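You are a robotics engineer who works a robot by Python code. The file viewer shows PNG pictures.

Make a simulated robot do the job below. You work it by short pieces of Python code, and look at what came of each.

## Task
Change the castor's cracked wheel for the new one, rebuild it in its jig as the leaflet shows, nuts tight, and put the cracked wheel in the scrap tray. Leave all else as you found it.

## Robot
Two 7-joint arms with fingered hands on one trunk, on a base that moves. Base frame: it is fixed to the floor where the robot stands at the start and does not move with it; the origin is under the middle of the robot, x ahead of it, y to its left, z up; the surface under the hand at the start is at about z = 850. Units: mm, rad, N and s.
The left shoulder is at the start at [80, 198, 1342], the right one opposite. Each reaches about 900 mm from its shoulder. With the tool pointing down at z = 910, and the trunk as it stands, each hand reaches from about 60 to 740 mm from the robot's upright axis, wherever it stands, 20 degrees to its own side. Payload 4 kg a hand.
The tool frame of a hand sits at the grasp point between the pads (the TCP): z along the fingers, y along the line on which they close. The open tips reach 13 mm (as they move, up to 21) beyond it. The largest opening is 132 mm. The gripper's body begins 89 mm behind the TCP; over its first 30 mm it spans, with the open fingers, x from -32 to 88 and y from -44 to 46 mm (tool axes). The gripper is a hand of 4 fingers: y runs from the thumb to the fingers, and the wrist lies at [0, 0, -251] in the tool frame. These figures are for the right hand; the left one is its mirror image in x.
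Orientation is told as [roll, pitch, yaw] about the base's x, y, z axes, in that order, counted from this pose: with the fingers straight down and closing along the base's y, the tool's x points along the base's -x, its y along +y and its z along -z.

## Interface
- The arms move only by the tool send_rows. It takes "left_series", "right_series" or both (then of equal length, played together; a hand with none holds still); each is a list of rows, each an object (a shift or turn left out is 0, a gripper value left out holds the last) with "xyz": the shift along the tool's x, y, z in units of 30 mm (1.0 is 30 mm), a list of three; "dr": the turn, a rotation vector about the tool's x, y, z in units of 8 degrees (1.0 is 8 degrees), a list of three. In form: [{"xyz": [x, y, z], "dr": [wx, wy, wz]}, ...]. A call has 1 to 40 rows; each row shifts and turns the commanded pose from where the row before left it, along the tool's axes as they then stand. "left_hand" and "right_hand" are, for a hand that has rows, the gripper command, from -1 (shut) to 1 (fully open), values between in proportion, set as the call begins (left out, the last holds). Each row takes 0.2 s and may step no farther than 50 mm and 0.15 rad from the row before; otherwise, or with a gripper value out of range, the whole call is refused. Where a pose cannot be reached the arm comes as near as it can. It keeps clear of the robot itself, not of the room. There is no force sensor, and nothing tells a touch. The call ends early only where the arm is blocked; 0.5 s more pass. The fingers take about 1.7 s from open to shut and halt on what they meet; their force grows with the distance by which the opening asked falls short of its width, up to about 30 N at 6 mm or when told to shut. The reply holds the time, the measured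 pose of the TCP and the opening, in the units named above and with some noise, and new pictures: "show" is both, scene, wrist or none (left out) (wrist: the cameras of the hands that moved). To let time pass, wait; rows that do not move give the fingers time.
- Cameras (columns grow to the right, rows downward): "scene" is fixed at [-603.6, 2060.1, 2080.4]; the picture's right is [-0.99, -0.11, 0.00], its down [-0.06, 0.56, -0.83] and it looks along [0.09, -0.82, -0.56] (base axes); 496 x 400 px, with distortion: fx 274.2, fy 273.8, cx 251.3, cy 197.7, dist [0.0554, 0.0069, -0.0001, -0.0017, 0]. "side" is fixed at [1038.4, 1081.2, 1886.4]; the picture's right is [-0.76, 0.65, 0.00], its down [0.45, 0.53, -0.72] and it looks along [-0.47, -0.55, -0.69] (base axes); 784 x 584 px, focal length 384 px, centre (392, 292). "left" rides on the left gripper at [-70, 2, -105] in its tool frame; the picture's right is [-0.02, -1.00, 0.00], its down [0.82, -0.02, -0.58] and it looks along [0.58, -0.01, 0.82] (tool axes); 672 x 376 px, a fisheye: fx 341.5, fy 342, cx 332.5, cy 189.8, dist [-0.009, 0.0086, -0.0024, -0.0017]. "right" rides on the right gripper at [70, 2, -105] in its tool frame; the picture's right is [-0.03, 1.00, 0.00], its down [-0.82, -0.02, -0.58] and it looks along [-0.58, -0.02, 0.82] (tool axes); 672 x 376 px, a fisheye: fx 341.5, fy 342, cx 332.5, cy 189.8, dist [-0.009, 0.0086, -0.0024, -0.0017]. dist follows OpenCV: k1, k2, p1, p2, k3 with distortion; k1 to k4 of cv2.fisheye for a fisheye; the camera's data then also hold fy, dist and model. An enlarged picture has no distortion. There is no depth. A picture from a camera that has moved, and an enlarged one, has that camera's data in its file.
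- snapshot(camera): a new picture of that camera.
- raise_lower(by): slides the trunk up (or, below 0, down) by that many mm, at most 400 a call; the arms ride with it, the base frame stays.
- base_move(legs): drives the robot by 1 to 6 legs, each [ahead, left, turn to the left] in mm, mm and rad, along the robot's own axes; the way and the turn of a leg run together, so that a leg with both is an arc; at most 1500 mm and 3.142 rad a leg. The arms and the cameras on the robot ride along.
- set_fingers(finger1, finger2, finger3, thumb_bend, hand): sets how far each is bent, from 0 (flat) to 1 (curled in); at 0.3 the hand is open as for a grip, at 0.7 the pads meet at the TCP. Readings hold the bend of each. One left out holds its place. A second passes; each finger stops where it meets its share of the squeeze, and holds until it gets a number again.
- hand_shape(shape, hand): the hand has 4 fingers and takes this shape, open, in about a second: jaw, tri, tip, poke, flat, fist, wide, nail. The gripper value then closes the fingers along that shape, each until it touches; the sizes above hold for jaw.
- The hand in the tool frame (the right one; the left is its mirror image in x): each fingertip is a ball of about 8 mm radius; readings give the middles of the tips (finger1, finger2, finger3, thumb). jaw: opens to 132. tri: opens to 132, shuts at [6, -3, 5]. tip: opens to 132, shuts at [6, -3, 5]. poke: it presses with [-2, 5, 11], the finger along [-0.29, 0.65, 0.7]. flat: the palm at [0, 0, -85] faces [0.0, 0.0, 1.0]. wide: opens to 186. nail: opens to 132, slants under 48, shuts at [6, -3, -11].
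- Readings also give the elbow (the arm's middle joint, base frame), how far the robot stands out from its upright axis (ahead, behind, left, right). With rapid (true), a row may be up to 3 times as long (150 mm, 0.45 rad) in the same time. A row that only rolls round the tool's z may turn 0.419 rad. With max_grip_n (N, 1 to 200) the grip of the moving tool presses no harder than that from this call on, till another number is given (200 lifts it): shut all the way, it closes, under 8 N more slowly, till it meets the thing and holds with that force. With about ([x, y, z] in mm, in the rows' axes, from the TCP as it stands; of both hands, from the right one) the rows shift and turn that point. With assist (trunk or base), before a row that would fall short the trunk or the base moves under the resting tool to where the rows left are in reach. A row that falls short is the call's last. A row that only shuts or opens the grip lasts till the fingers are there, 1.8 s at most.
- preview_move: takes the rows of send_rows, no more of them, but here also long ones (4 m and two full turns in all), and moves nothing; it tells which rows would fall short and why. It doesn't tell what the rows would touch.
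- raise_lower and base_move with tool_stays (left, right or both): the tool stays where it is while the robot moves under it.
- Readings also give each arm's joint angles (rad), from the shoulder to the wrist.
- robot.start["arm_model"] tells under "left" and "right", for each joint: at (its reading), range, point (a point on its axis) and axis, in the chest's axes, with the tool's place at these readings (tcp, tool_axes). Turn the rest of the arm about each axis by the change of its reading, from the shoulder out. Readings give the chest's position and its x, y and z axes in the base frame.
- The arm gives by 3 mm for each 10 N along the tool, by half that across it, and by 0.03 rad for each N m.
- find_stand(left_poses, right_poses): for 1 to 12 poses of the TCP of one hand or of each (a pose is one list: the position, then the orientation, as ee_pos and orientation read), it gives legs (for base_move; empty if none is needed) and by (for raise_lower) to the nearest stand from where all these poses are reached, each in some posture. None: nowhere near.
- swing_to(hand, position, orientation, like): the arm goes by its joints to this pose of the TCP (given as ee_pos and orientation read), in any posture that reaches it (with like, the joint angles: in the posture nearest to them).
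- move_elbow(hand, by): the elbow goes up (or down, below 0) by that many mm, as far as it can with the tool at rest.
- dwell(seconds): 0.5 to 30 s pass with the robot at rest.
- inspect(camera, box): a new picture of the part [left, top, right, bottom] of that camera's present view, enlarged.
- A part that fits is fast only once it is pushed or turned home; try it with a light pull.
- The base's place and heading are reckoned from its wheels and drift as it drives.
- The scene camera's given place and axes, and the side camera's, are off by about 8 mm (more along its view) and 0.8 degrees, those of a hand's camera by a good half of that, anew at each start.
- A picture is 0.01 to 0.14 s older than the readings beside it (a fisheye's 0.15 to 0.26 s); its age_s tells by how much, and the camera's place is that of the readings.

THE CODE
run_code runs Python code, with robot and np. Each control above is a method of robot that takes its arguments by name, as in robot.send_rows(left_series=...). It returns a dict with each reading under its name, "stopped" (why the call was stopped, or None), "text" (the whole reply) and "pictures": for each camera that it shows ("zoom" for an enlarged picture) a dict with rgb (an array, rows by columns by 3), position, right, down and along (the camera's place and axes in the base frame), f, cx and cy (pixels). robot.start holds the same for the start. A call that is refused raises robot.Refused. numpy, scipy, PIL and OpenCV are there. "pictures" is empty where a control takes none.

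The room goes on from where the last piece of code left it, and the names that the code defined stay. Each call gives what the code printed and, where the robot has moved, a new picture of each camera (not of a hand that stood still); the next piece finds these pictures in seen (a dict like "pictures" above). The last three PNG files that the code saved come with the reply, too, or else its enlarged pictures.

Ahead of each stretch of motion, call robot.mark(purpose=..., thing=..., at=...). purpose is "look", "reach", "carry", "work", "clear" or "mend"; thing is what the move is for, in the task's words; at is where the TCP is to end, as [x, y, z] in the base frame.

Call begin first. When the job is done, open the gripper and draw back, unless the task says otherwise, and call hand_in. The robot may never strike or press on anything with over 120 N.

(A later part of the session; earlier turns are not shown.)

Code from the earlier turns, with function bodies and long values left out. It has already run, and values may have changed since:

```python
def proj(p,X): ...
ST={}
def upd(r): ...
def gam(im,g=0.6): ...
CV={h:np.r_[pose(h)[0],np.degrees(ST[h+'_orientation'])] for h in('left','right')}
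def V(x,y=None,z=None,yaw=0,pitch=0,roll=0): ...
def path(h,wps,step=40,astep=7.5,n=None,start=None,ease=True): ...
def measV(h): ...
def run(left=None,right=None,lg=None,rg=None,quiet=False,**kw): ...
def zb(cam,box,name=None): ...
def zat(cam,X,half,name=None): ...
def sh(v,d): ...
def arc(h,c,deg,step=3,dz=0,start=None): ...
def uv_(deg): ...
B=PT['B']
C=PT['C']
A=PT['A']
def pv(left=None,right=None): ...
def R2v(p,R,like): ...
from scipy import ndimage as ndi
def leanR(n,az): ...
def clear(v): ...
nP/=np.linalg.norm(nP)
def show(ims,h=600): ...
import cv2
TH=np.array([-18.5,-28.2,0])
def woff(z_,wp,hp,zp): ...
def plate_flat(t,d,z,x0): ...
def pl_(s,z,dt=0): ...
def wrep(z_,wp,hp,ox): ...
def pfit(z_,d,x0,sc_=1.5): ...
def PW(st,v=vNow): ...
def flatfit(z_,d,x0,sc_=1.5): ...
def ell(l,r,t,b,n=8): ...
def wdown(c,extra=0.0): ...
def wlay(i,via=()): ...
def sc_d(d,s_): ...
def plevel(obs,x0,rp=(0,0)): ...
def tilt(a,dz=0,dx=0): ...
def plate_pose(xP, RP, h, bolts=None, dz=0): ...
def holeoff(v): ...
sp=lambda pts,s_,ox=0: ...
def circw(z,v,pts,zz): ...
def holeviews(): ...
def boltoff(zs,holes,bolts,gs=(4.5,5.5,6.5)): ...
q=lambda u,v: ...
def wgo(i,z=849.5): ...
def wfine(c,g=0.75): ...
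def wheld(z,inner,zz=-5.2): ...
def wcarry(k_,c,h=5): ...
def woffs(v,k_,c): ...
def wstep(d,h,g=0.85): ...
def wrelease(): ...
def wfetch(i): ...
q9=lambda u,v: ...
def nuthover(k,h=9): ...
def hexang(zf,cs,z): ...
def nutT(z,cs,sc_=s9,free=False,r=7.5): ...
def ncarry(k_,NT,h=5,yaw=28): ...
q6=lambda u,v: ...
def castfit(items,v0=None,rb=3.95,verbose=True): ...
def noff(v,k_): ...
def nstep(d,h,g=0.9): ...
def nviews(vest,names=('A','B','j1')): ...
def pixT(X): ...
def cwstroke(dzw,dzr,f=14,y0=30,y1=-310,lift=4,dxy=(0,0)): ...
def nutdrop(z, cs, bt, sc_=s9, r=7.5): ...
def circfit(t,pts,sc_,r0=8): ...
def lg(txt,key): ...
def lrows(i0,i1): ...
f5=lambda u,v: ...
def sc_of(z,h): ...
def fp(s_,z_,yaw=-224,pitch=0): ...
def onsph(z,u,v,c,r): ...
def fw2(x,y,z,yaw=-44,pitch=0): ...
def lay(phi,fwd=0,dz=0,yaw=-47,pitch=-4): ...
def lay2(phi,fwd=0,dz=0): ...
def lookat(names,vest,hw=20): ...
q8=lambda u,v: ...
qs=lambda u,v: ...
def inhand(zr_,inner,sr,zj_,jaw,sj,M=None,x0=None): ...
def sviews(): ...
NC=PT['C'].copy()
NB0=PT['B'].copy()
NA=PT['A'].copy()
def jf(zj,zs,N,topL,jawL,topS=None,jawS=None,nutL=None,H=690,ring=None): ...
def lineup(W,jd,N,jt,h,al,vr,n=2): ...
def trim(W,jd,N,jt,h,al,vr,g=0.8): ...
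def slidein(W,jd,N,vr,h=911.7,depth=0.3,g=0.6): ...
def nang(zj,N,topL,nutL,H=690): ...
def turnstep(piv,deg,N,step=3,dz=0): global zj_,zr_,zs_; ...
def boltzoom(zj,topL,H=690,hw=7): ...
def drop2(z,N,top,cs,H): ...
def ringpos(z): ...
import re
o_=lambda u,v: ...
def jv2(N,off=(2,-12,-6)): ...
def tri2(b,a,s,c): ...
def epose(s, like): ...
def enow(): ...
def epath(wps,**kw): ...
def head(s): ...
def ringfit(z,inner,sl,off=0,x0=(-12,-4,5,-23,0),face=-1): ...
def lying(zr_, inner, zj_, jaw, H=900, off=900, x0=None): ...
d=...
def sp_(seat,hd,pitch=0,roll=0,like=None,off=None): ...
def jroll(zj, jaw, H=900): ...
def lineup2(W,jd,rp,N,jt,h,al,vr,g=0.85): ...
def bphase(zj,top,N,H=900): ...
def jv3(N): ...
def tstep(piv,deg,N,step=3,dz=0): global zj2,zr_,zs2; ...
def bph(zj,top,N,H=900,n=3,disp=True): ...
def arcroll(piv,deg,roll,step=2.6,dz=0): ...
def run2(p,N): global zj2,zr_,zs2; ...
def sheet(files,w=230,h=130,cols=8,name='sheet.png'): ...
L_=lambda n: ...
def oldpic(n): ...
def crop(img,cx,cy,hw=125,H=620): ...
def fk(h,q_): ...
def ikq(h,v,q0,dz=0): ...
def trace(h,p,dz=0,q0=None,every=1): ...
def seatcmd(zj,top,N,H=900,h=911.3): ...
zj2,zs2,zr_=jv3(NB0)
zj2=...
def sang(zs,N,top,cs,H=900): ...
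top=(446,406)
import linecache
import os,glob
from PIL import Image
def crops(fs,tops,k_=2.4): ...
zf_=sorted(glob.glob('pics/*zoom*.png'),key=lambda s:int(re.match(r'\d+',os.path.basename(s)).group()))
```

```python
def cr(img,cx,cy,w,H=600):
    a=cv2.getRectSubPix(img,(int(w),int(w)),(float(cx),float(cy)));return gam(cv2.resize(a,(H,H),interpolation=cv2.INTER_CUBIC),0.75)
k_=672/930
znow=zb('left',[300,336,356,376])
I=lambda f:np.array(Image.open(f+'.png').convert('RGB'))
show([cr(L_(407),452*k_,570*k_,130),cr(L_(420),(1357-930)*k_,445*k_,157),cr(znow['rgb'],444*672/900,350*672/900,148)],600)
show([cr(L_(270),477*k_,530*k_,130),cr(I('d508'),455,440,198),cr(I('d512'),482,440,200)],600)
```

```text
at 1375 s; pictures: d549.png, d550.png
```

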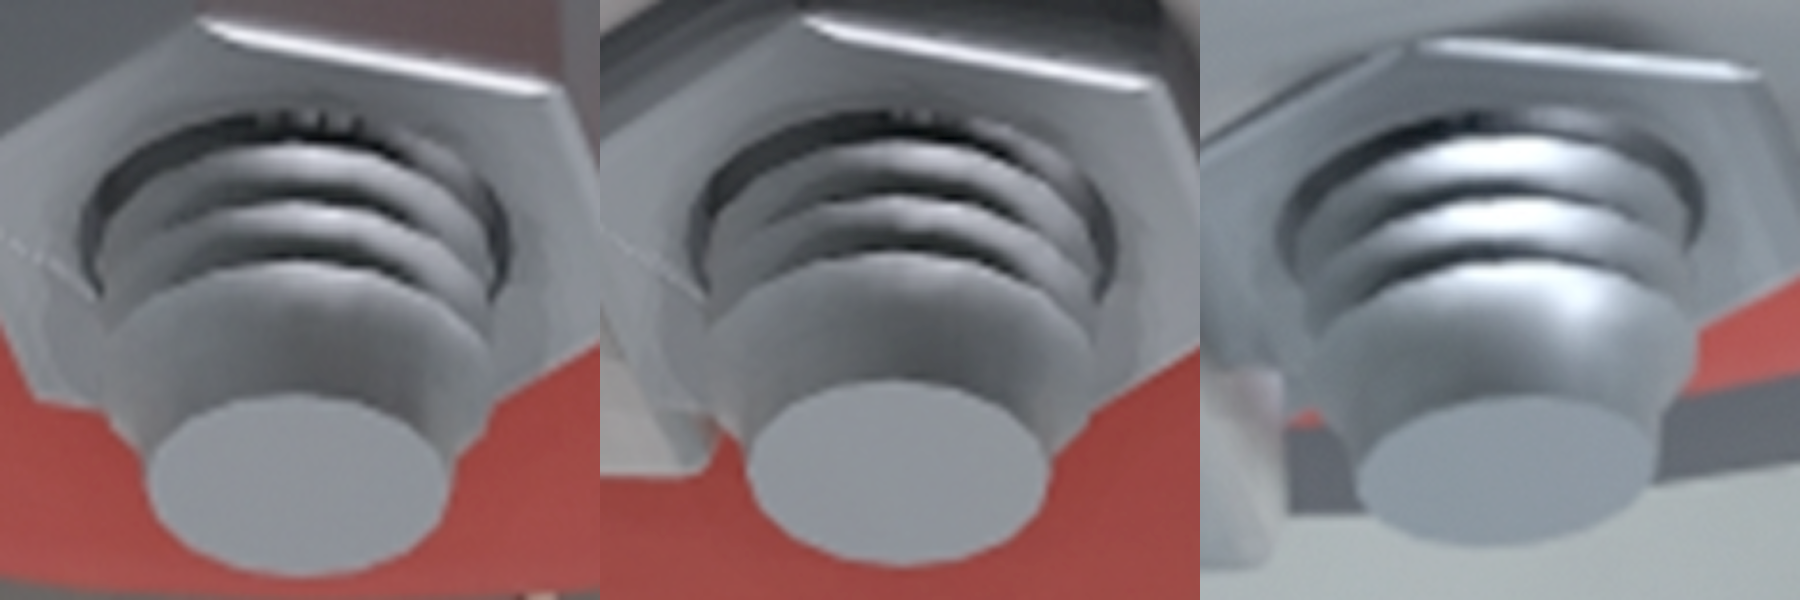

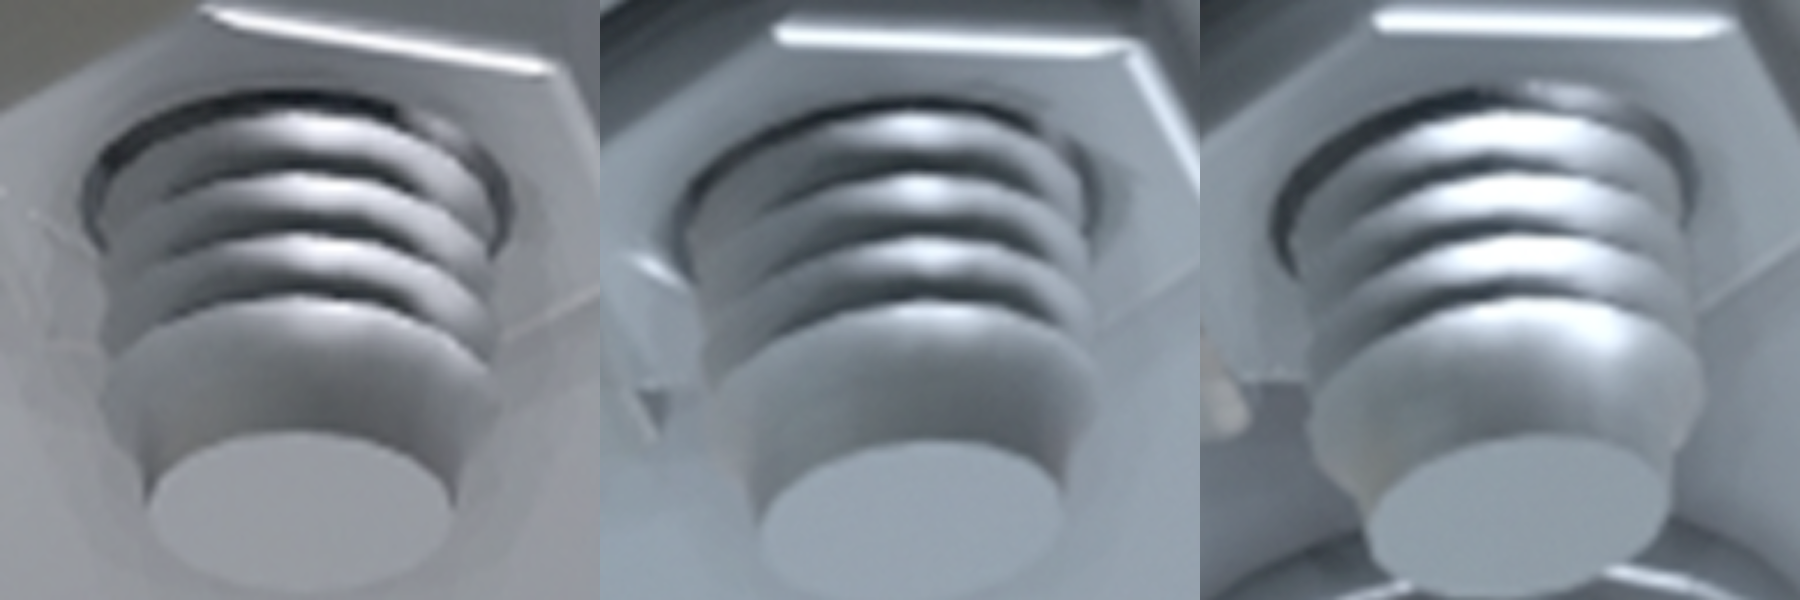

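```python
def findtop(z,guess,win=60):
    g=ndi.gaussian_filter(z['rgb'].astype(float),(1,1,0));G=np.sqrt((np.gradient(g,axis=0)**2+np.gradient(g,axis=1)**2).sum(2));G=np.minimum(G,6)
    best=(-9e9,)
    for a_,b_,an in [(a_,b_,an) for a_ in (35.5,37,38.5) for b_ in (18,19.5,21) for an in (-3,-8)]:
        K=np.zeros((61,101),np.uint8);cv2.ellipse(K,((50,30),(2*a_,2*b_),an),255,2,cv2.LINE_AA);K=K/K.sum()
        K2=np.zeros((61,101),np.uint8);cv2.ellipse(K2,((50,30),(2*a_-9,2*b_-9),an),255,-1);K=K-2.0*K2/K2.sum()
        Sx=cv2.filter2D(G,-1,K);x0,y0=int(guess[0]*672/900),int(guess[1]*672/900);sub=Sx[y0-win:y0+win,x0-win:x0+win];i,j=np.unravel_index(sub.argmax(),sub.shape)
        if sub.max()>best[0]: best=(sub.max(),(x0-win+j)*900/672,(y0-win+i)*900/672)
    return (round(best[1]),round(best[2]))
def ringc(zr):
    g=ndi.gaussian_filter(zr['rgb'].astype(float),(1.5,1.5,0));G=np.minimum(np.sqrt((np.gradient(g,axis=0)**2+np.gradient(g,axis=1)**2).sum(2)),3)
    best=(-9,)
    for s_ in (0.97,0.985,1,1.015,1.03):
        K=np.zeros((341,341),np.uint8);P=np.array([[170+158.5*s_*np.cos(a),170+146.5*s_*np.sin(a)] for a in np.radians(np.arange(12)*30-1)]);cv2.polylines(K,[np.int32(P*16)],True,255,3,cv2.LINE_AA,4);K=K/K.sum()
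        Sx=cv2.filter2D(G,-1,K)[240:400,280:420];i,j=np.unravel_index(Sx.argmax(),Sx.shape)
        if Sx.max()>best[0]: best=(Sx.max(),round((280+j)*520/672+634),round((240+i)*520/672),s_)
    return best[1:]
def meas():
    global top,zj2,zr_
    zj2=zb('left',[300,336,356,376]);zr_=zb('left',[285,90,365,170]);top=findtop(zj2,top)
    ph=bph(zj2,top,NA,disp=False);rc=ringc(zr_);print('  yaw',CV['left'][5].round(1),'top',top,'ring',rc,'phase',ph[1]);return ph[1],rc
top=(446,406);ph,rc=meas()
HIST=[(CV['left'][5],ph,top,rc)];PICS=[zj2['rgb']]
pivA=NA-np.array([-0.9,0.2,-1.9])
robot.mark(purpose='work',thing='nut A (tighten with the spanner)',at=list(map(float,(arc('left',pivA,-36,99)[-1][:3]).round(0))))
for deg,st in ((-20,2.5),(-8,2.0),(-4,0.2),(-4,0.2)):
    p=arc('left',pivA,deg,st);r=run(left=p+[p[-1]]*2)
    if r['stopped'] or 'out of reach' in r['text']: break
    ph,rc=meas();HIST.append((CV['left'][5],ph,top,rc));PICS.append(zj2['rgb'])
    if rc[1]<218: print('ring far back');break
zj2,zs2,zr_=jv3(NA)
```

```text
bolt phase (np.float64(0.24), np.float64(21.2), array([240., 239.]))
  yaw -192.6 top (446, 407) ring (910, 230, 1.015) phase 21.2
1377.1 l cmd [ 554.8  404.7  916.9   -4.9    0.8 -212.6] err [-0.69 -0.78 -2.5   0.3   0.08  0.47] camerr [ 0.46  0.84 -3.24  0.25 -0.08  0.51] w 15.9 q [0.759, -0.171, 0.581, 1.614, 0.998, -2.527, -1.883] chestz 1370.1
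bolt phase (np.float64(0.38), np.float64(7.2), array([240., 241.]))
  yaw -212.6 top (449, 410) ring (911, 236, 1) phase 7.2
1378.7 l cmd [ 565.   419.7  916.9   -4.9    0.8 -220.6] err [-0.79 -1.12 -3.2   0.24  0.26  0.17] camerr [ 1.53  0.1  -2.08  0.28  0.13  0.2 ] w 15.9 q [0.777, -0.096, 0.539, 1.576, 1.005, -2.512, -2.053] chestz 1371.0
bolt phase (np.float64(0.23), np.float64(1.0), array([246., 243.]))
  yaw -220.6 top (459, 392) ring (889, 237, 1.015) phase 1.0
1383.1 l cmd [ 570.8  426.7  916.9   -4.9    0.8 -224.6] err [ 0.85  1.54 -2.2  -0.22  0.26  0.33] camerr [ 1.75  0.65 -4.08 -0.27  0.13  0.37] w 16.9 q [0.785, -0.058, 0.513, 1.559, 0.995, -2.489, -2.142] chestz 1371.0
bolt phase (np.float64(0.18), np.float64(18.8), array([240., 240.]))
  yaw -224.6 top (441, 395) ring (906, 230, 1) phase 18.8
1387.6 l cmd [ 577.2  433.2  916.9   -4.9    0.8 -228.6] err [ 0.62  0.12 -1.4  -0.22  0.54  0.54] camerr [ 3.19  0.69 -1.57 -0.19  0.47  0.41] w 16.2 q [0.791, -0.019, 0.499, 1.531, 1.004, -2.487, -2.211] chestz 1371.0
bolt phase (np.float64(0.3), np.float64(17.1), array([241., 242.]))
  yaw -228.6 top (427, 364) ring (865, 231, 1) phase 17.1
[[-18.3, 17.0, 6.0], [18.3, 14.5, 6.1], [17.7, -11.1, 4.6], [-19.1, -14.6, 5.6]]
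at 1388 s; pictures: scene, left, side, d551.png, d552.png
```

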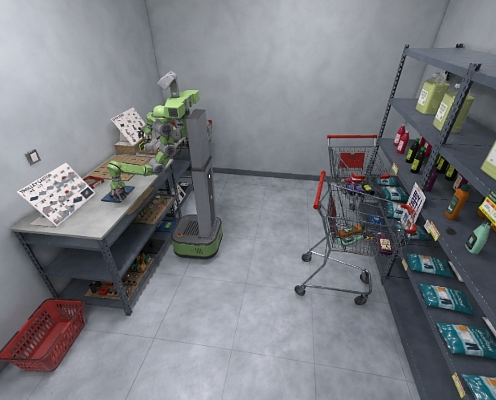

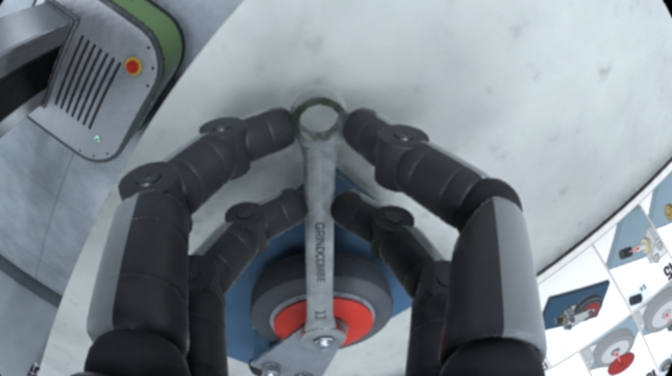

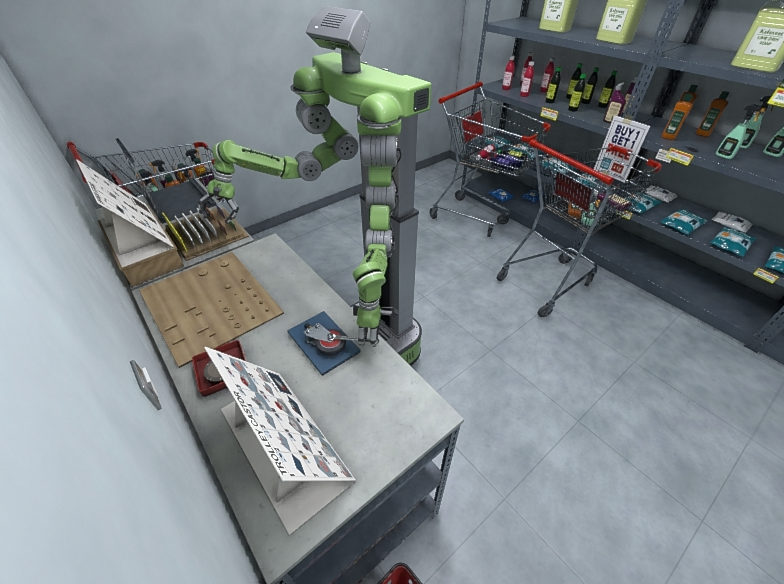

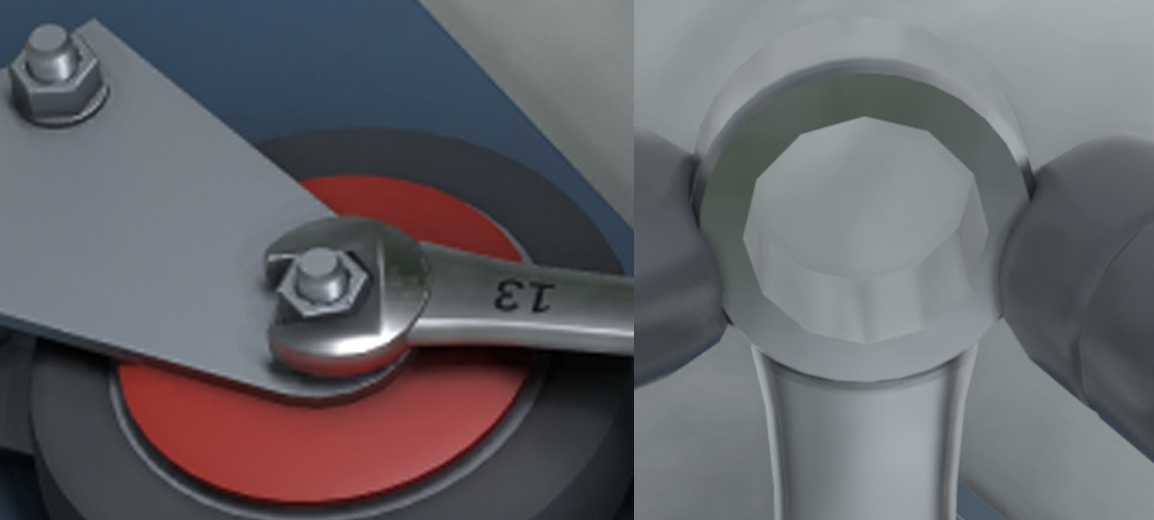

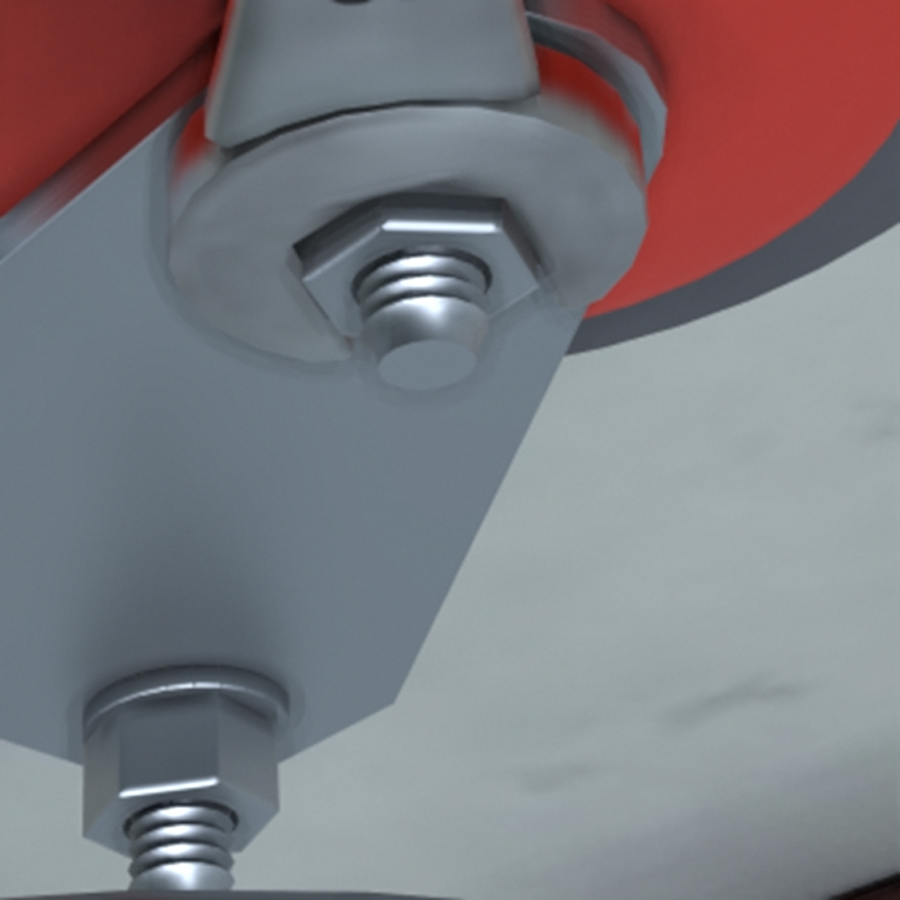

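```python
nang(zj2,NA,(427,364),[(383,228),(503,229),(541,283),(304,279)],H=900)
for deg,st in ((-4,1.0),(-4,1.0),(-4,1.0),(-4,1.0)):
    p=arc('left',pivA,deg,st);r=run(left=p+[p[-1]]*2)
    if r['stopped'] or 'out of reach' in r['text']: break
    ph,rc=meas();HIST.append((CV['left'][5],ph,top,rc));PICS.append(zj2['rgb'])
    if rc[1]<218 or rc[0]<850: print('ring far off');break
show([p_[120:400,200:480] for p_ in PICS[-5:]],370)
zj2,zs2,zr_=jv3(NA)
```

```text
nut z, angle, res 915.05 31.6 1.9
1388.9 l cmd [ 584.   439.2  916.9   -4.9    0.8 -232.6] err [ 0.25  0.85 -2.3   0.01  0.08  0.25] camerr [ 2.49  1.6  -2.86  0.04  0.03  0.24] w 16.2 q [0.791, 0.021, 0.476, 1.504, 0.998, -2.478, -2.293] chestz 1371.0
bolt phase (np.float64(0.28), np.float64(13.5), array([240., 238.]))
  yaw -232.6 top (450, 391) ring (862, 233, 1) phase 13.5
1390.2 l cmd [ 591.1  444.8  916.9   -4.9    0.8 -236.6] err [-0.23 -0.02 -1.4  -0.16  0.43  0.52] camerr [ 2.57  0.61 -1.51 -0.17  0.36  0.57] w 16.3 q [0.792, 0.058, 0.459, 1.48, 1.0, -2.466, -2.365] chestz 1371.0
bolt phase (np.float64(0.23), np.float64(5.9), array([241., 243.]))
  yaw -236.6 top (422, 375) ring (873, 232, 1) phase 5.9
1391.5 l cmd [ 598.7  449.9  916.9   -4.9    0.8 -240.6] err [2.52 0.72 0.1  0.07 0.14 0.46] camerr [ 2.83  0.94 -2.7  -0.01  0.07  0.35] w 16.2 q [0.789, 0.103, 0.436, 1.447, 0.995, -2.457, -2.44] chestz 1371.0
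bolt phase (np.float64(0.15), np.float64(22.1), array([241., 240.]))
  yaw -240.6 top (402, 388) ring (888, 231, 1) phase 22.1
1393.1 l cmd [ 606.6  454.4  916.9   -4.9    0.8 -244.6] err [ 1.54  3.29 -0.8  -0.05  0.26  0.27] camerr [ 4.05  2.12 -1.31 -0.06  0.3   0.26] w 16.2 q [0.789, 0.141, 0.415, 1.421, 0.991, -2.443, -2.52] chestz 1370.7
bolt phase (np.float64(0.19), np.float64(11.3), array([241., 242.]))
  yaw -244.6 top (403, 382) ring (947, 234, 0.985) phase 11.3
[[-16.7, 12.0, 6.3], [17.6, 10.3, 6.1], [18.1, -13.2, 5.4], [-16.3, -18.7, 5.2]]
at 1393 s; pictures: scene, left, side, d553.png, d554.png, d555.png
```

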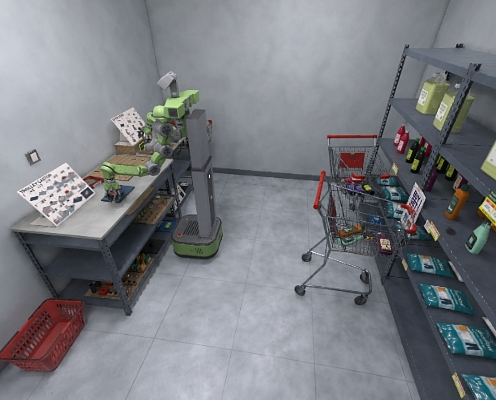

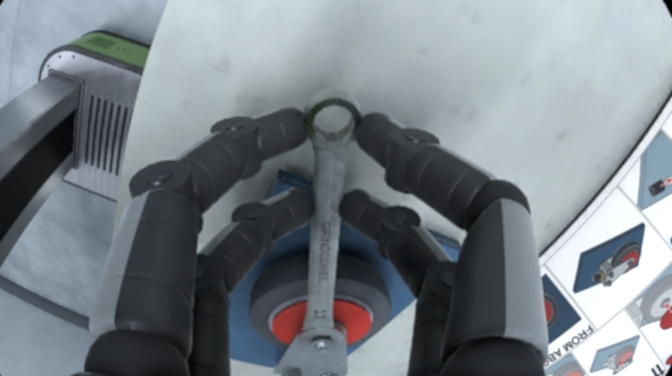

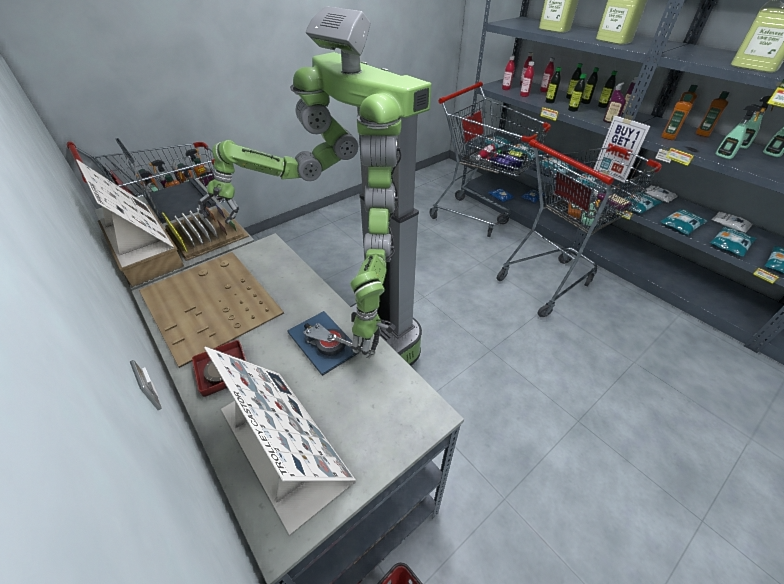

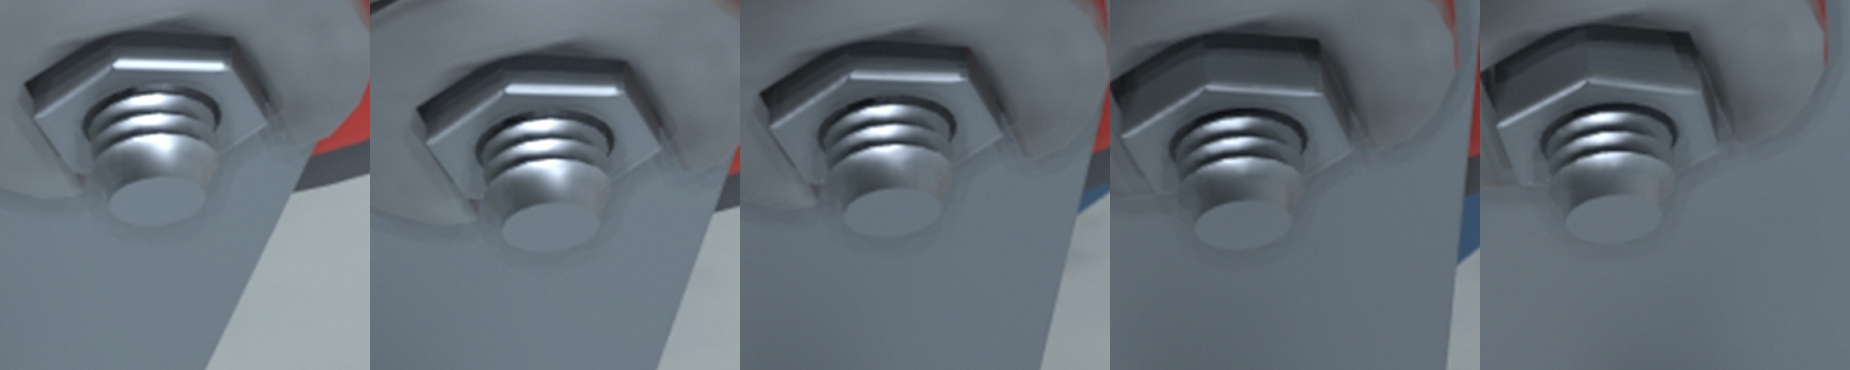

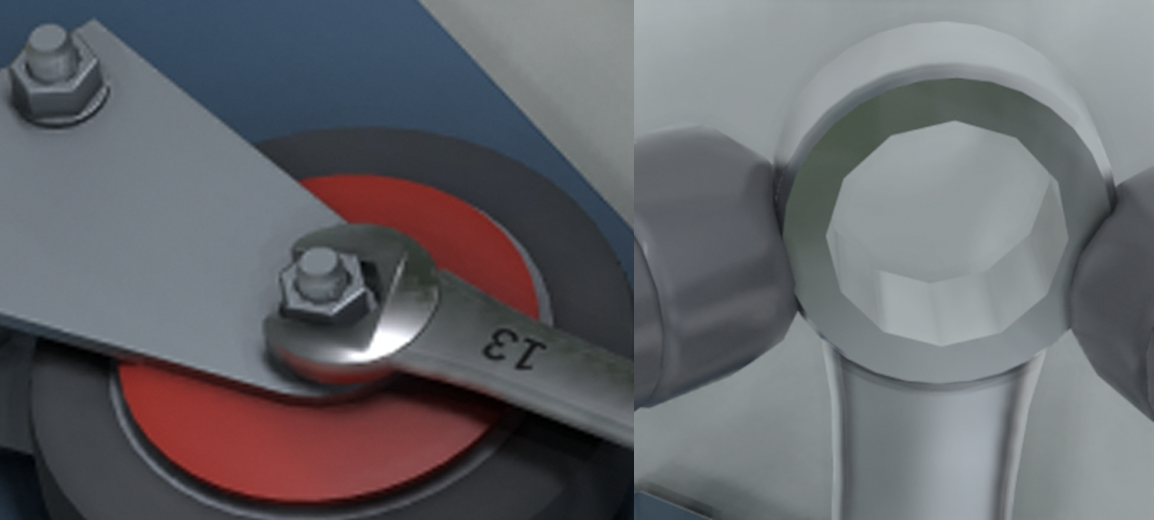

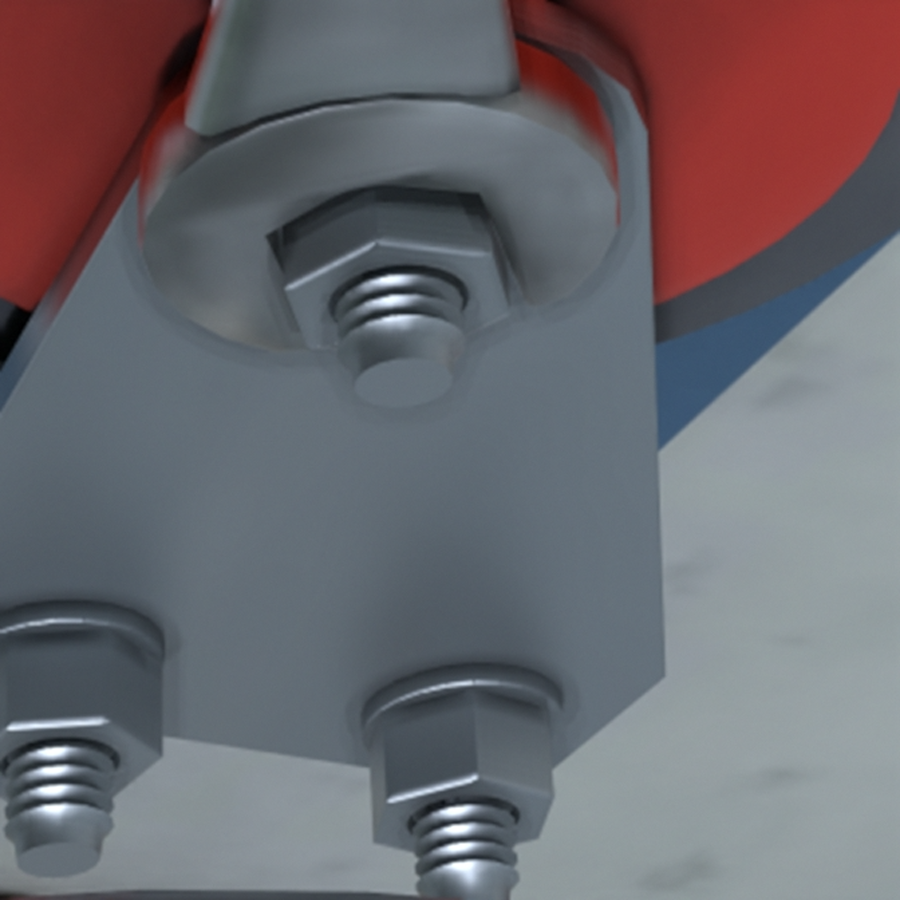

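```python
nang(zj2,NA,(403,382),[(378,243),(496,250),(510,308),(284,289)],H=900)
Cp=np.array(ST['chest position']);Ca=np.array(ST['chest axes']).T
ql=np.array(ST['left_joint angles']);qr=np.array(ST['right_joint angles'])
print('fk check',(Cp+Ca@fk('left',ql)[0]).round(1),measV('left').round(1),TH,nP,A)
def presspose(az,hov=0,nn=None):
    R=leanR(nP if nn is None else nn,az);return R2v(NA+[0,0,8+hov]-R@TH,R,V(0,0,0,170))
for db,dz in (((0,0),0),((25,50),0),((25,50),-60),((25,110),0),((25,110),-60),((25,170),-30)):
    print('base',db,dz)
    for az in (250,265,280):
        v=presspose(az);v[:2]-=db;q_=qr.copy()
        for t in np.linspace(0.1,1,6):
            q_,e=ikq('right',CV['right']+(v-CV['right'])*t,q_,dz)
        print('  R',az,v[3:].round(),q_.round(2),e.round(1),'elbow',(Cp+[db[0],db[1],dz]+Ca@fk('right',q_)[2][3]).round(0))
    for dg in (50,20,-25):
        v=arc('left',pivA,dg,999)[-1];v[:2]-=db;q_,e=ikq('left',v,ql,dz);print('  L',v[5].round(),q_.round(2),e.round(1),'elbow',(Cp+[db[0],db[1],dz]+Ca@fk('left',q_)[2][3]).round(0))
```

```text
nut z, angle, res 915.04 6.5 3.5
fk check [607.1 456.  918.3] [ 608.1  457.7  916.1   -4.9    1.  -244.3] [-18.5 -28.2   0. ] [-0.1    0.591  0.801] [666.477 339.467 920.079]
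base (0, 0) 0
  R 250 [-36.   6. 168.] [-0.88  0.56  0.5   0.42  0.54 -1.03  2.8 ] 0.0 elbow [ 437.  -59. 1178.]
  R 265 [-36.   6. 183.] [-0.81  0.83  0.19  0.39  0.78 -1.1   2.4 ] 0.0 elbow [ 471.  -46. 1200.]
  R 280 [-36.   6. 198.] [-0.78  1.17 -0.21  0.33  0.93 -1.12  2.04] 10.2 elbow [ 498.  -35. 1239.]
  L -195.0 [ 0.68 -0.41  0.82  1.57  0.91 -2.46 -1.56] 0.0 elbow [ 303.  163. 1077.]
  L -225.0 [ 0.78 -0.11  0.62  1.48  0.96 -2.46 -2.17] 0.0 elbow [ 344.  208. 1075.]
  L -270.0 [ 0.74  0.4   0.22  1.29  0.95 -2.35 -2.97] 0.0 elbow [ 418.  271. 1100.]
base (25, 50) 0
  R 250 [-36.   6. 168.] [-0.85  0.19  0.87  0.51  0.58 -1.13  2.82] 0.0 elbow [ 429.  -57. 1154.]
  R 265 [-36.   6. 183.] [-0.78  0.37  0.68  0.49  0.81 -1.25  2.49] 0.0 elbow [ 459.  -46. 1162.]
  R 280 [-36.   6. 198.] [-0.74  0.66  0.37  0.43  0.97 -1.37  2.19] 0.0 elbow [ 497.  -25. 1183.]
  L -195.0 [ 0.6  -0.58  0.83  1.74  0.91 -2.47 -1.48] 0.0 elbow [ 288.  183. 1077.]
  L -225.0 [ 0.73 -0.32  0.71  1.62  0.98 -2.49 -2.09] 0.0 elbow [ 335.  221. 1070.]
  L -270.0 [ 0.7   0.18  0.35  1.45  1.04 -2.49 -2.83] 0.0 elbow [ 413.  284. 1079.]
base (25, 50) -60
  R 250 [-36.   6. 168.] [-0.85  0.14  1.02  0.53  0.61 -1.3   2.92] 0.0 elbow [ 427.  -59. 1112.]
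  R 265 [-36.   6. 183.] [-0.78  0.31  0.85  0.51  0.83 -1.41  2.61] 0.0 elbow [ 456.  -48. 1119.]
  R 280 [-36.   6. 198.] [-0.74  0.57  0.6   0.45  1.01 -1.53  2.34] 0.0 elbow [ 492.  -30. 1136.]
  L -195.0 [ 0.6  -0.78  1.25  1.58  1.02 -2.61 -1.37] 0.0 elbow [ 293.  186. 1058.]
  L -225.0 [ 0.73 -0.5   1.16  1.41  1.09 -2.62 -1.99] 0.0 elbow [ 339.  225. 1053.]
  L -270.0 [ 0.7   0.05  0.76  1.26  1.21 -2.69 -2.65] 0.0 elbow [ 420.  290. 1053.]
base (25, 110) 0
  R 250 [-36.   6. 168.] [-0.77 -0.06  1.04  0.62  0.65 -1.22  2.77] 0.0 elbow [ 408.  -40. 1140.]
  R 265 [-36.   6. 183.] [-0.7   0.12  0.9   0.57  0.87 -1.36  2.46] 0.0 elbow [ 439.  -28. 1146.]
  R 280 [-36.   6. 198.] [-0.65  0.36  0.68  0.49  1.03 -1.5   2.21] 0.0 elbow [ 477.   -8. 1161.]
  L -195.0 [ 0.4  -0.68  0.83  1.83  0.9  -2.47 -1.28] 0.0 elbow [ 259.  234. 1080.]
  L -225.0 [ 0.57 -0.46  0.75  1.72  0.97 -2.49 -1.95] 0.0 elbow [ 308.  256. 1070.]
  L -270.0 [ 0.58  0.02  0.47  1.52  1.07 -2.53 -2.68] 0.0 elbow [ 395.  313. 1071.]
base (25, 110) -60
  R 250 [-36.   6. 168.] [-0.77 -0.09  1.16  0.68  0.69 -1.39  2.88] 0.0 elbow [ 408.  -40. 1095.]
  R 265 [-36.   6. 183.] [-0.7   0.08  1.04  0.6   0.9  -1.51  2.59] 0.0 elbow [ 438.  -28. 1103.]
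  R 280 [-36.   6. 198.] [-0.65  0.31  0.85  0.52  1.07 -1.66  2.35] 0.0 elbow [ 474.  -11. 1118.]
  L -195.0 [ 0.4  -0.89  1.24  1.69  1.01 -2.62 -1.17] 0.0 elbow [ 265.  237. 1060.]
  L -225.0 [ 0.57 -0.66  1.2   1.53  1.08 -2.62 -1.84] 0.0 elbow [ 314.  259. 1053.]
  L -270.0 [ 0.58 -0.15  0.93  1.29  1.2  -2.69 -2.55] 0.0 elbow [ 401.  317. 1052.]
base (25, 170) -30
  R 250 [-36.   6. 168.] [-0.66 -0.27  1.17  0.82  0.75 -1.4   2.76] 0.0 elbow [ 387.  -16. 1104.]
  R 265 [-36.   6. 183.] [-0.59 -0.1   1.09  0.7   0.96 -1.54  2.49] 0.0 elbow [ 419.   -3. 1112.]
  R 280 [-36.   6. 198.] [-0.56  0.12  0.95  0.57  1.11 -1.69  2.27] 0.0 elbow [ 458.   14. 1127.]
  L -195.0 [ 0.16 -0.86  1.05  1.81  0.95 -2.55 -0.98] 0.0 elbow [ 242.  302. 1073.]
  L -225.0 [ 0.39 -0.67  1.    1.71  1.01 -2.56 -1.71] 0.0 elbow [ 286.  305. 1062.]
  L -270.0 [ 0.45 -0.21  0.8   1.47  1.14 -2.62 -2.47] 0.0 elbow [ 381.  349. 1057.]
at 1393 s; pictures: none, as the robot has not moved
```

```python
TH=np.array([1,2.1,6.]);nP2=np.array([-0.12,0.53,0.84]);nP2/=np.linalg.norm(nP2)
hv=presspose(260,28,nP2);print(hv.round(1),'clear',clear(presspose(260,-3,nP2)).round(1),B,C)
c=CV['left'].copy()
p0=arc('left',pivA,-7.5,2.5)
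p1=[sh(p0[-1],-d*uv_(-59)+np.array([0,0,z_])) for d,z_ in ((3,0.6),(7,1.4),(12,2.4),(17,3.4),(21,4.0))]
p2=[arc('left',pivA,57.5*(t*t*(3-2*t)),999,start=p1[-1])[-1] for t in np.arange(1,19)/18]
y0=CV['right'][5]
pr=path('right',[V(705,-130,1030,y0*.6+hv[5]*.4,CV['right'][4]*.5+hv[4]*.5,0),V(680,130,1000,hv[5]+6,hv[4],hv[3]*.8),sh(hv,[-2,-45,12]),hv],step=45)
print(len(pr),len(p2))
n=max(len(pr),len(p2));pl=p0+p1+p2+[p2[-1]]*(n-len(p2));prr=[CV['right']]*(len(p0)+len(p1))+pr+[pr[-1]]*(n-len(pr))
print(len(pl));pv(left=pl,right=prr)
fin=presspose(260,-12,nP2)
pv(left=pl+[arc('left',pivA,-76,999,start=sh(p2[-1],21*uv_(0)))[-1]],right=prr+[fin])
```

```text
[664.8 338.  962.1 -32.2   6.9 180.8] clear 8.2 [672.867 270.476 920.436] [706.72  269.134 920.377]
17 18
26
every row is in reach
every row is in reach
at 1393 s; pictures: scene, side
```

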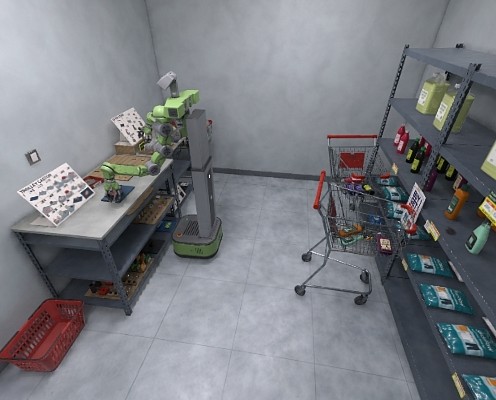

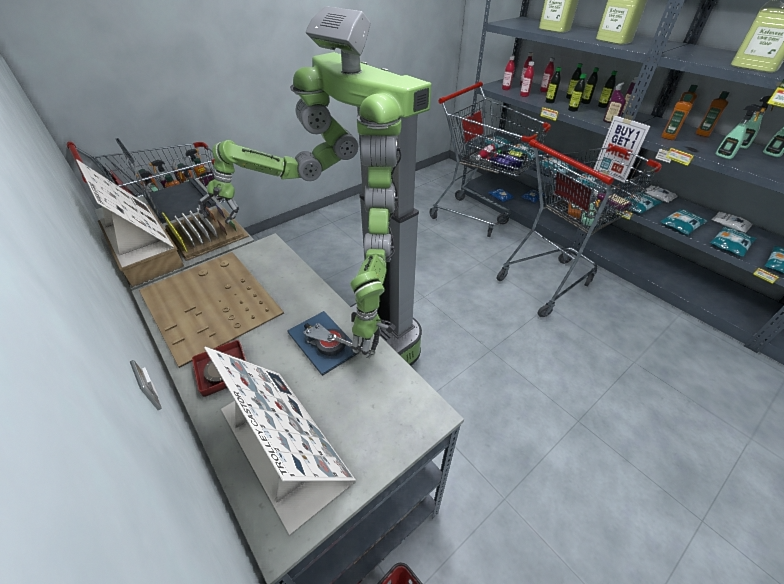

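```python
robot.mark(purpose='reach',thing='axle bolt (right thumb, to hold it)',at=list(map(float,hv[:3].round(0))))
r=upd(robot.hand_shape(shape='poke',hand='right'));print(ST['right_fingertips'],ST['right_bend'])
robot.mark(purpose='reach',thing='nut A (new bite with the spanner) and axle bolt (right thumb)',at=list(map(float,pl[-1][:3].round(0))))
r=run(left=pl+[pl[-1]]*2,right=prr+[prr[-1]]*2)
zr_=zb('left',[285,90,365,170]);print(ringc(zr_),ST['right_fingertips'],ST['left_elbow'],ST['right_elbow'])
zR=zat('right',NA+np.array([0,0,8]),35);show([gam(zr_['rgb'],0.6),gam(zR['rgb'],0.7)],672)
zj2,zs2=jv2(NA,off=(-6,4,-2))
```

```text
[[17.8, 10.6, -31.5], [-18.0, 9.0, -30.5], [-17.9, -9.9, -30.7], [1.2, 2.5, 6.6]] [0.81, 0.81, 0.81, 0.32]
1401.5 l cmd [ 519.1  367.2  920.9   -4.9    0.8 -194.6] err [ 3.11  1.56 -0.2  -0.16  0.31 -0.11] camerr [ 4.24  1.89 -2.07 -0.09  0.25 -0.  ] w 13.7 q [0.724, -0.435, 0.796, 1.667, 0.972, -2.529, -1.553] chestz 1366.4
1401.5 r cmd [664.8 338.  962.1 -32.2   6.9 180.8] err [ 2.94 -1.22  0.69 -0.06 -0.07 -0.16] camerr [ 3.1  -0.31  2.28 -0.07  0.09 -0.16] w 0.2 q [-0.894, 0.709, 0.539, 0.298, 0.648, -1.232, 2.669] chestz 1366.4
(916, 269, 0.97) [[18.3, 10.9, -33.3], [-17.7, 11.1, -32.9], [-18.2, -11.2, -32.1], [0.6, -0.5, 4.7]] [292.3, 156.6, 1070.0] [449.2, -37.7, 1220.8]
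[[-18.5, 12.8, 4.6], [17.9, 10.4, 5.2], [18.7, -11.1, 6.3], [-17.5, -16.5, 4.8]]
at 1401 s; pictures: scene, right, left, side, d556.png, d557.png, d558.png
```

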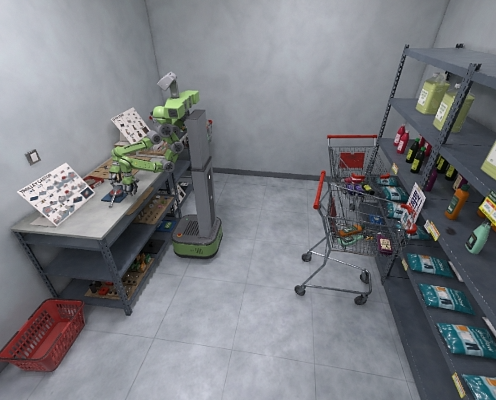

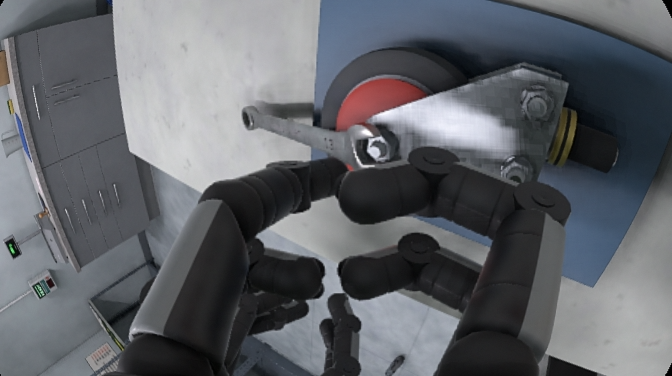

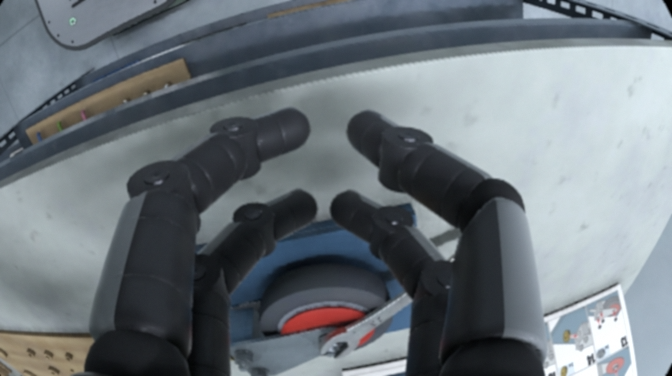

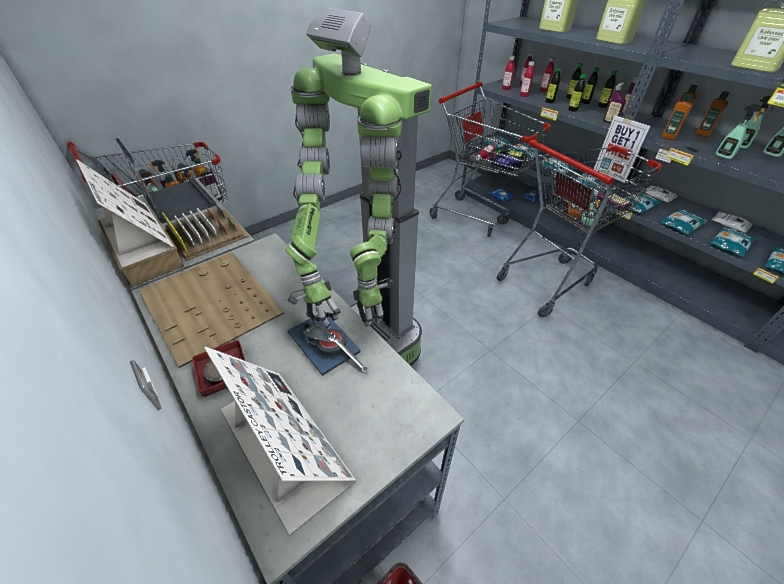

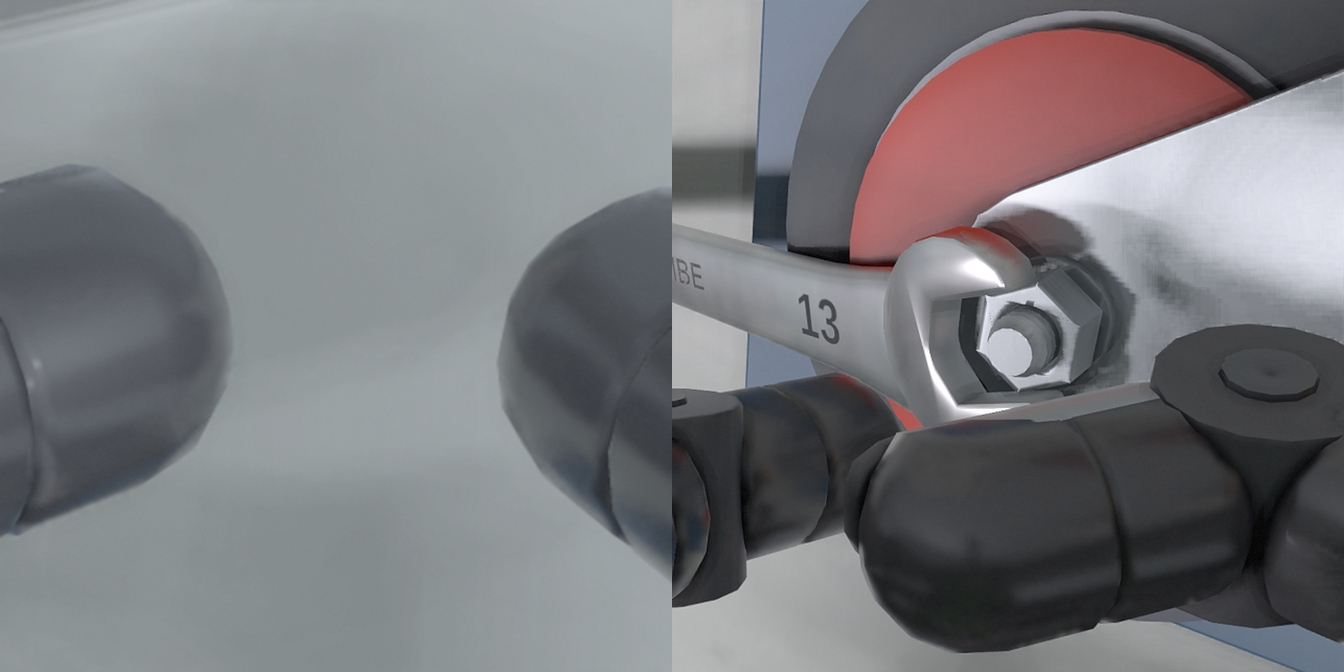

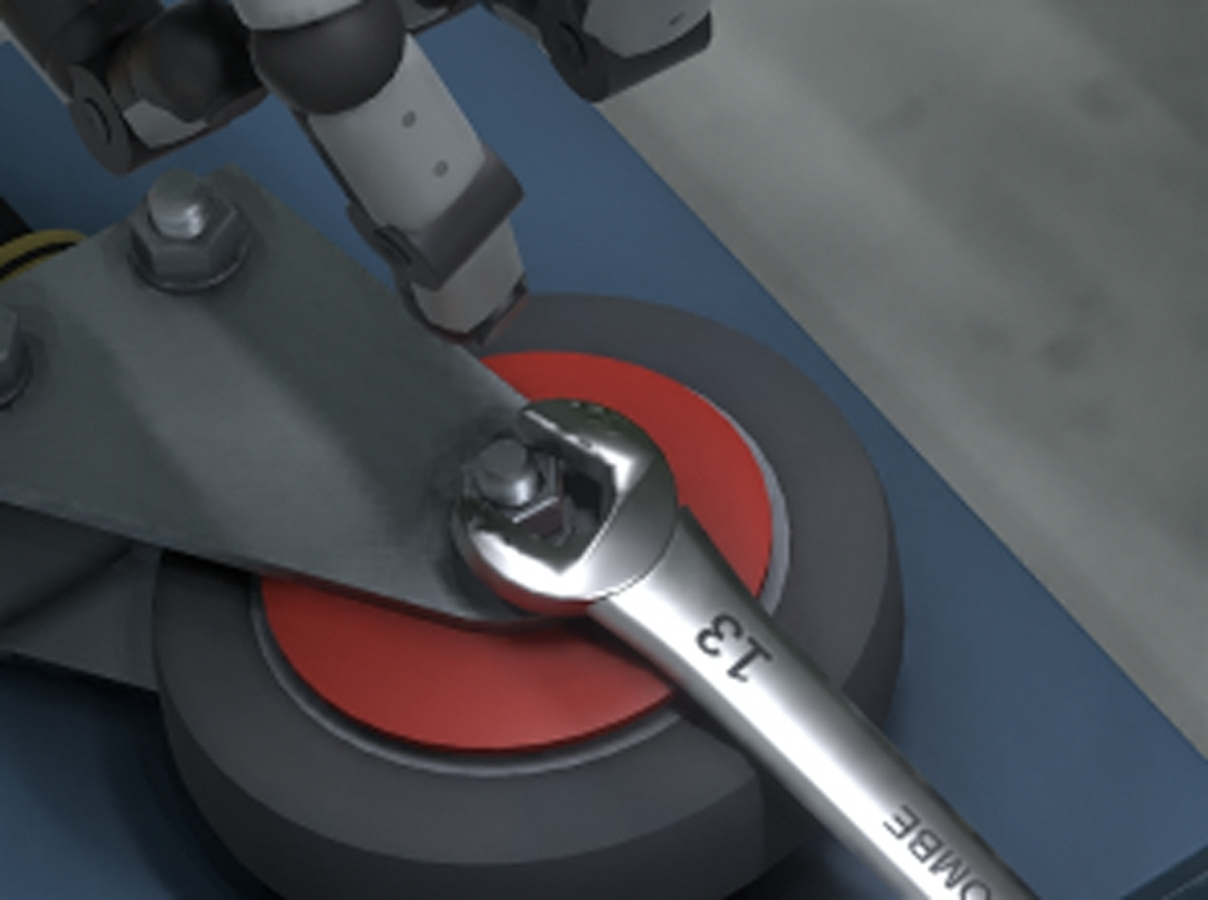

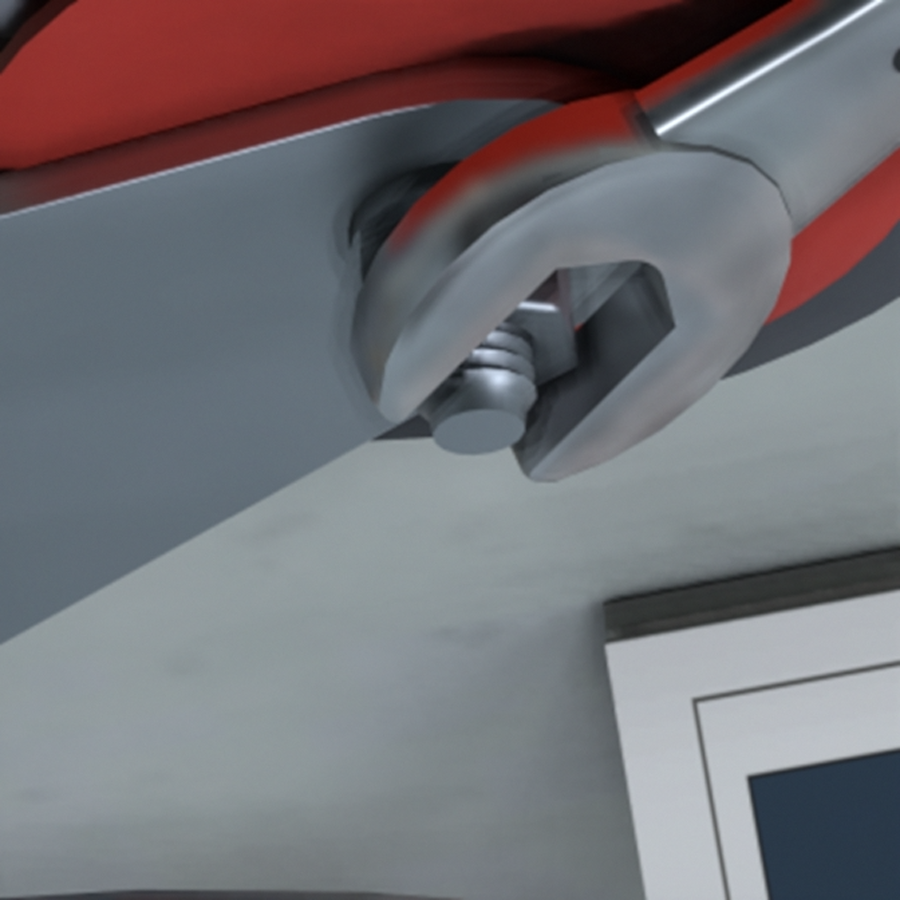

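```python
zS=zat('side',np.array([664,470,865]),30);zS2=zat('side',np.array([665,360,905]),30)
zR1=zb('right',[228,96,276,144]);zR2=zb('right',[335,115,400,180]);zC=zat('scene',np.array([664,440,875]),70)
show([gam(zS['rgb'],.8),gam(zS2['rgb'],.8)],690);show([gam(zR1['rgb'],.8),gam(zR2['rgb'],.8)],900);show([gam(zC['rgb'],.8)],690)
```

```text
at 1401 s; pictures: d559.png, d560.png, d561.png
```

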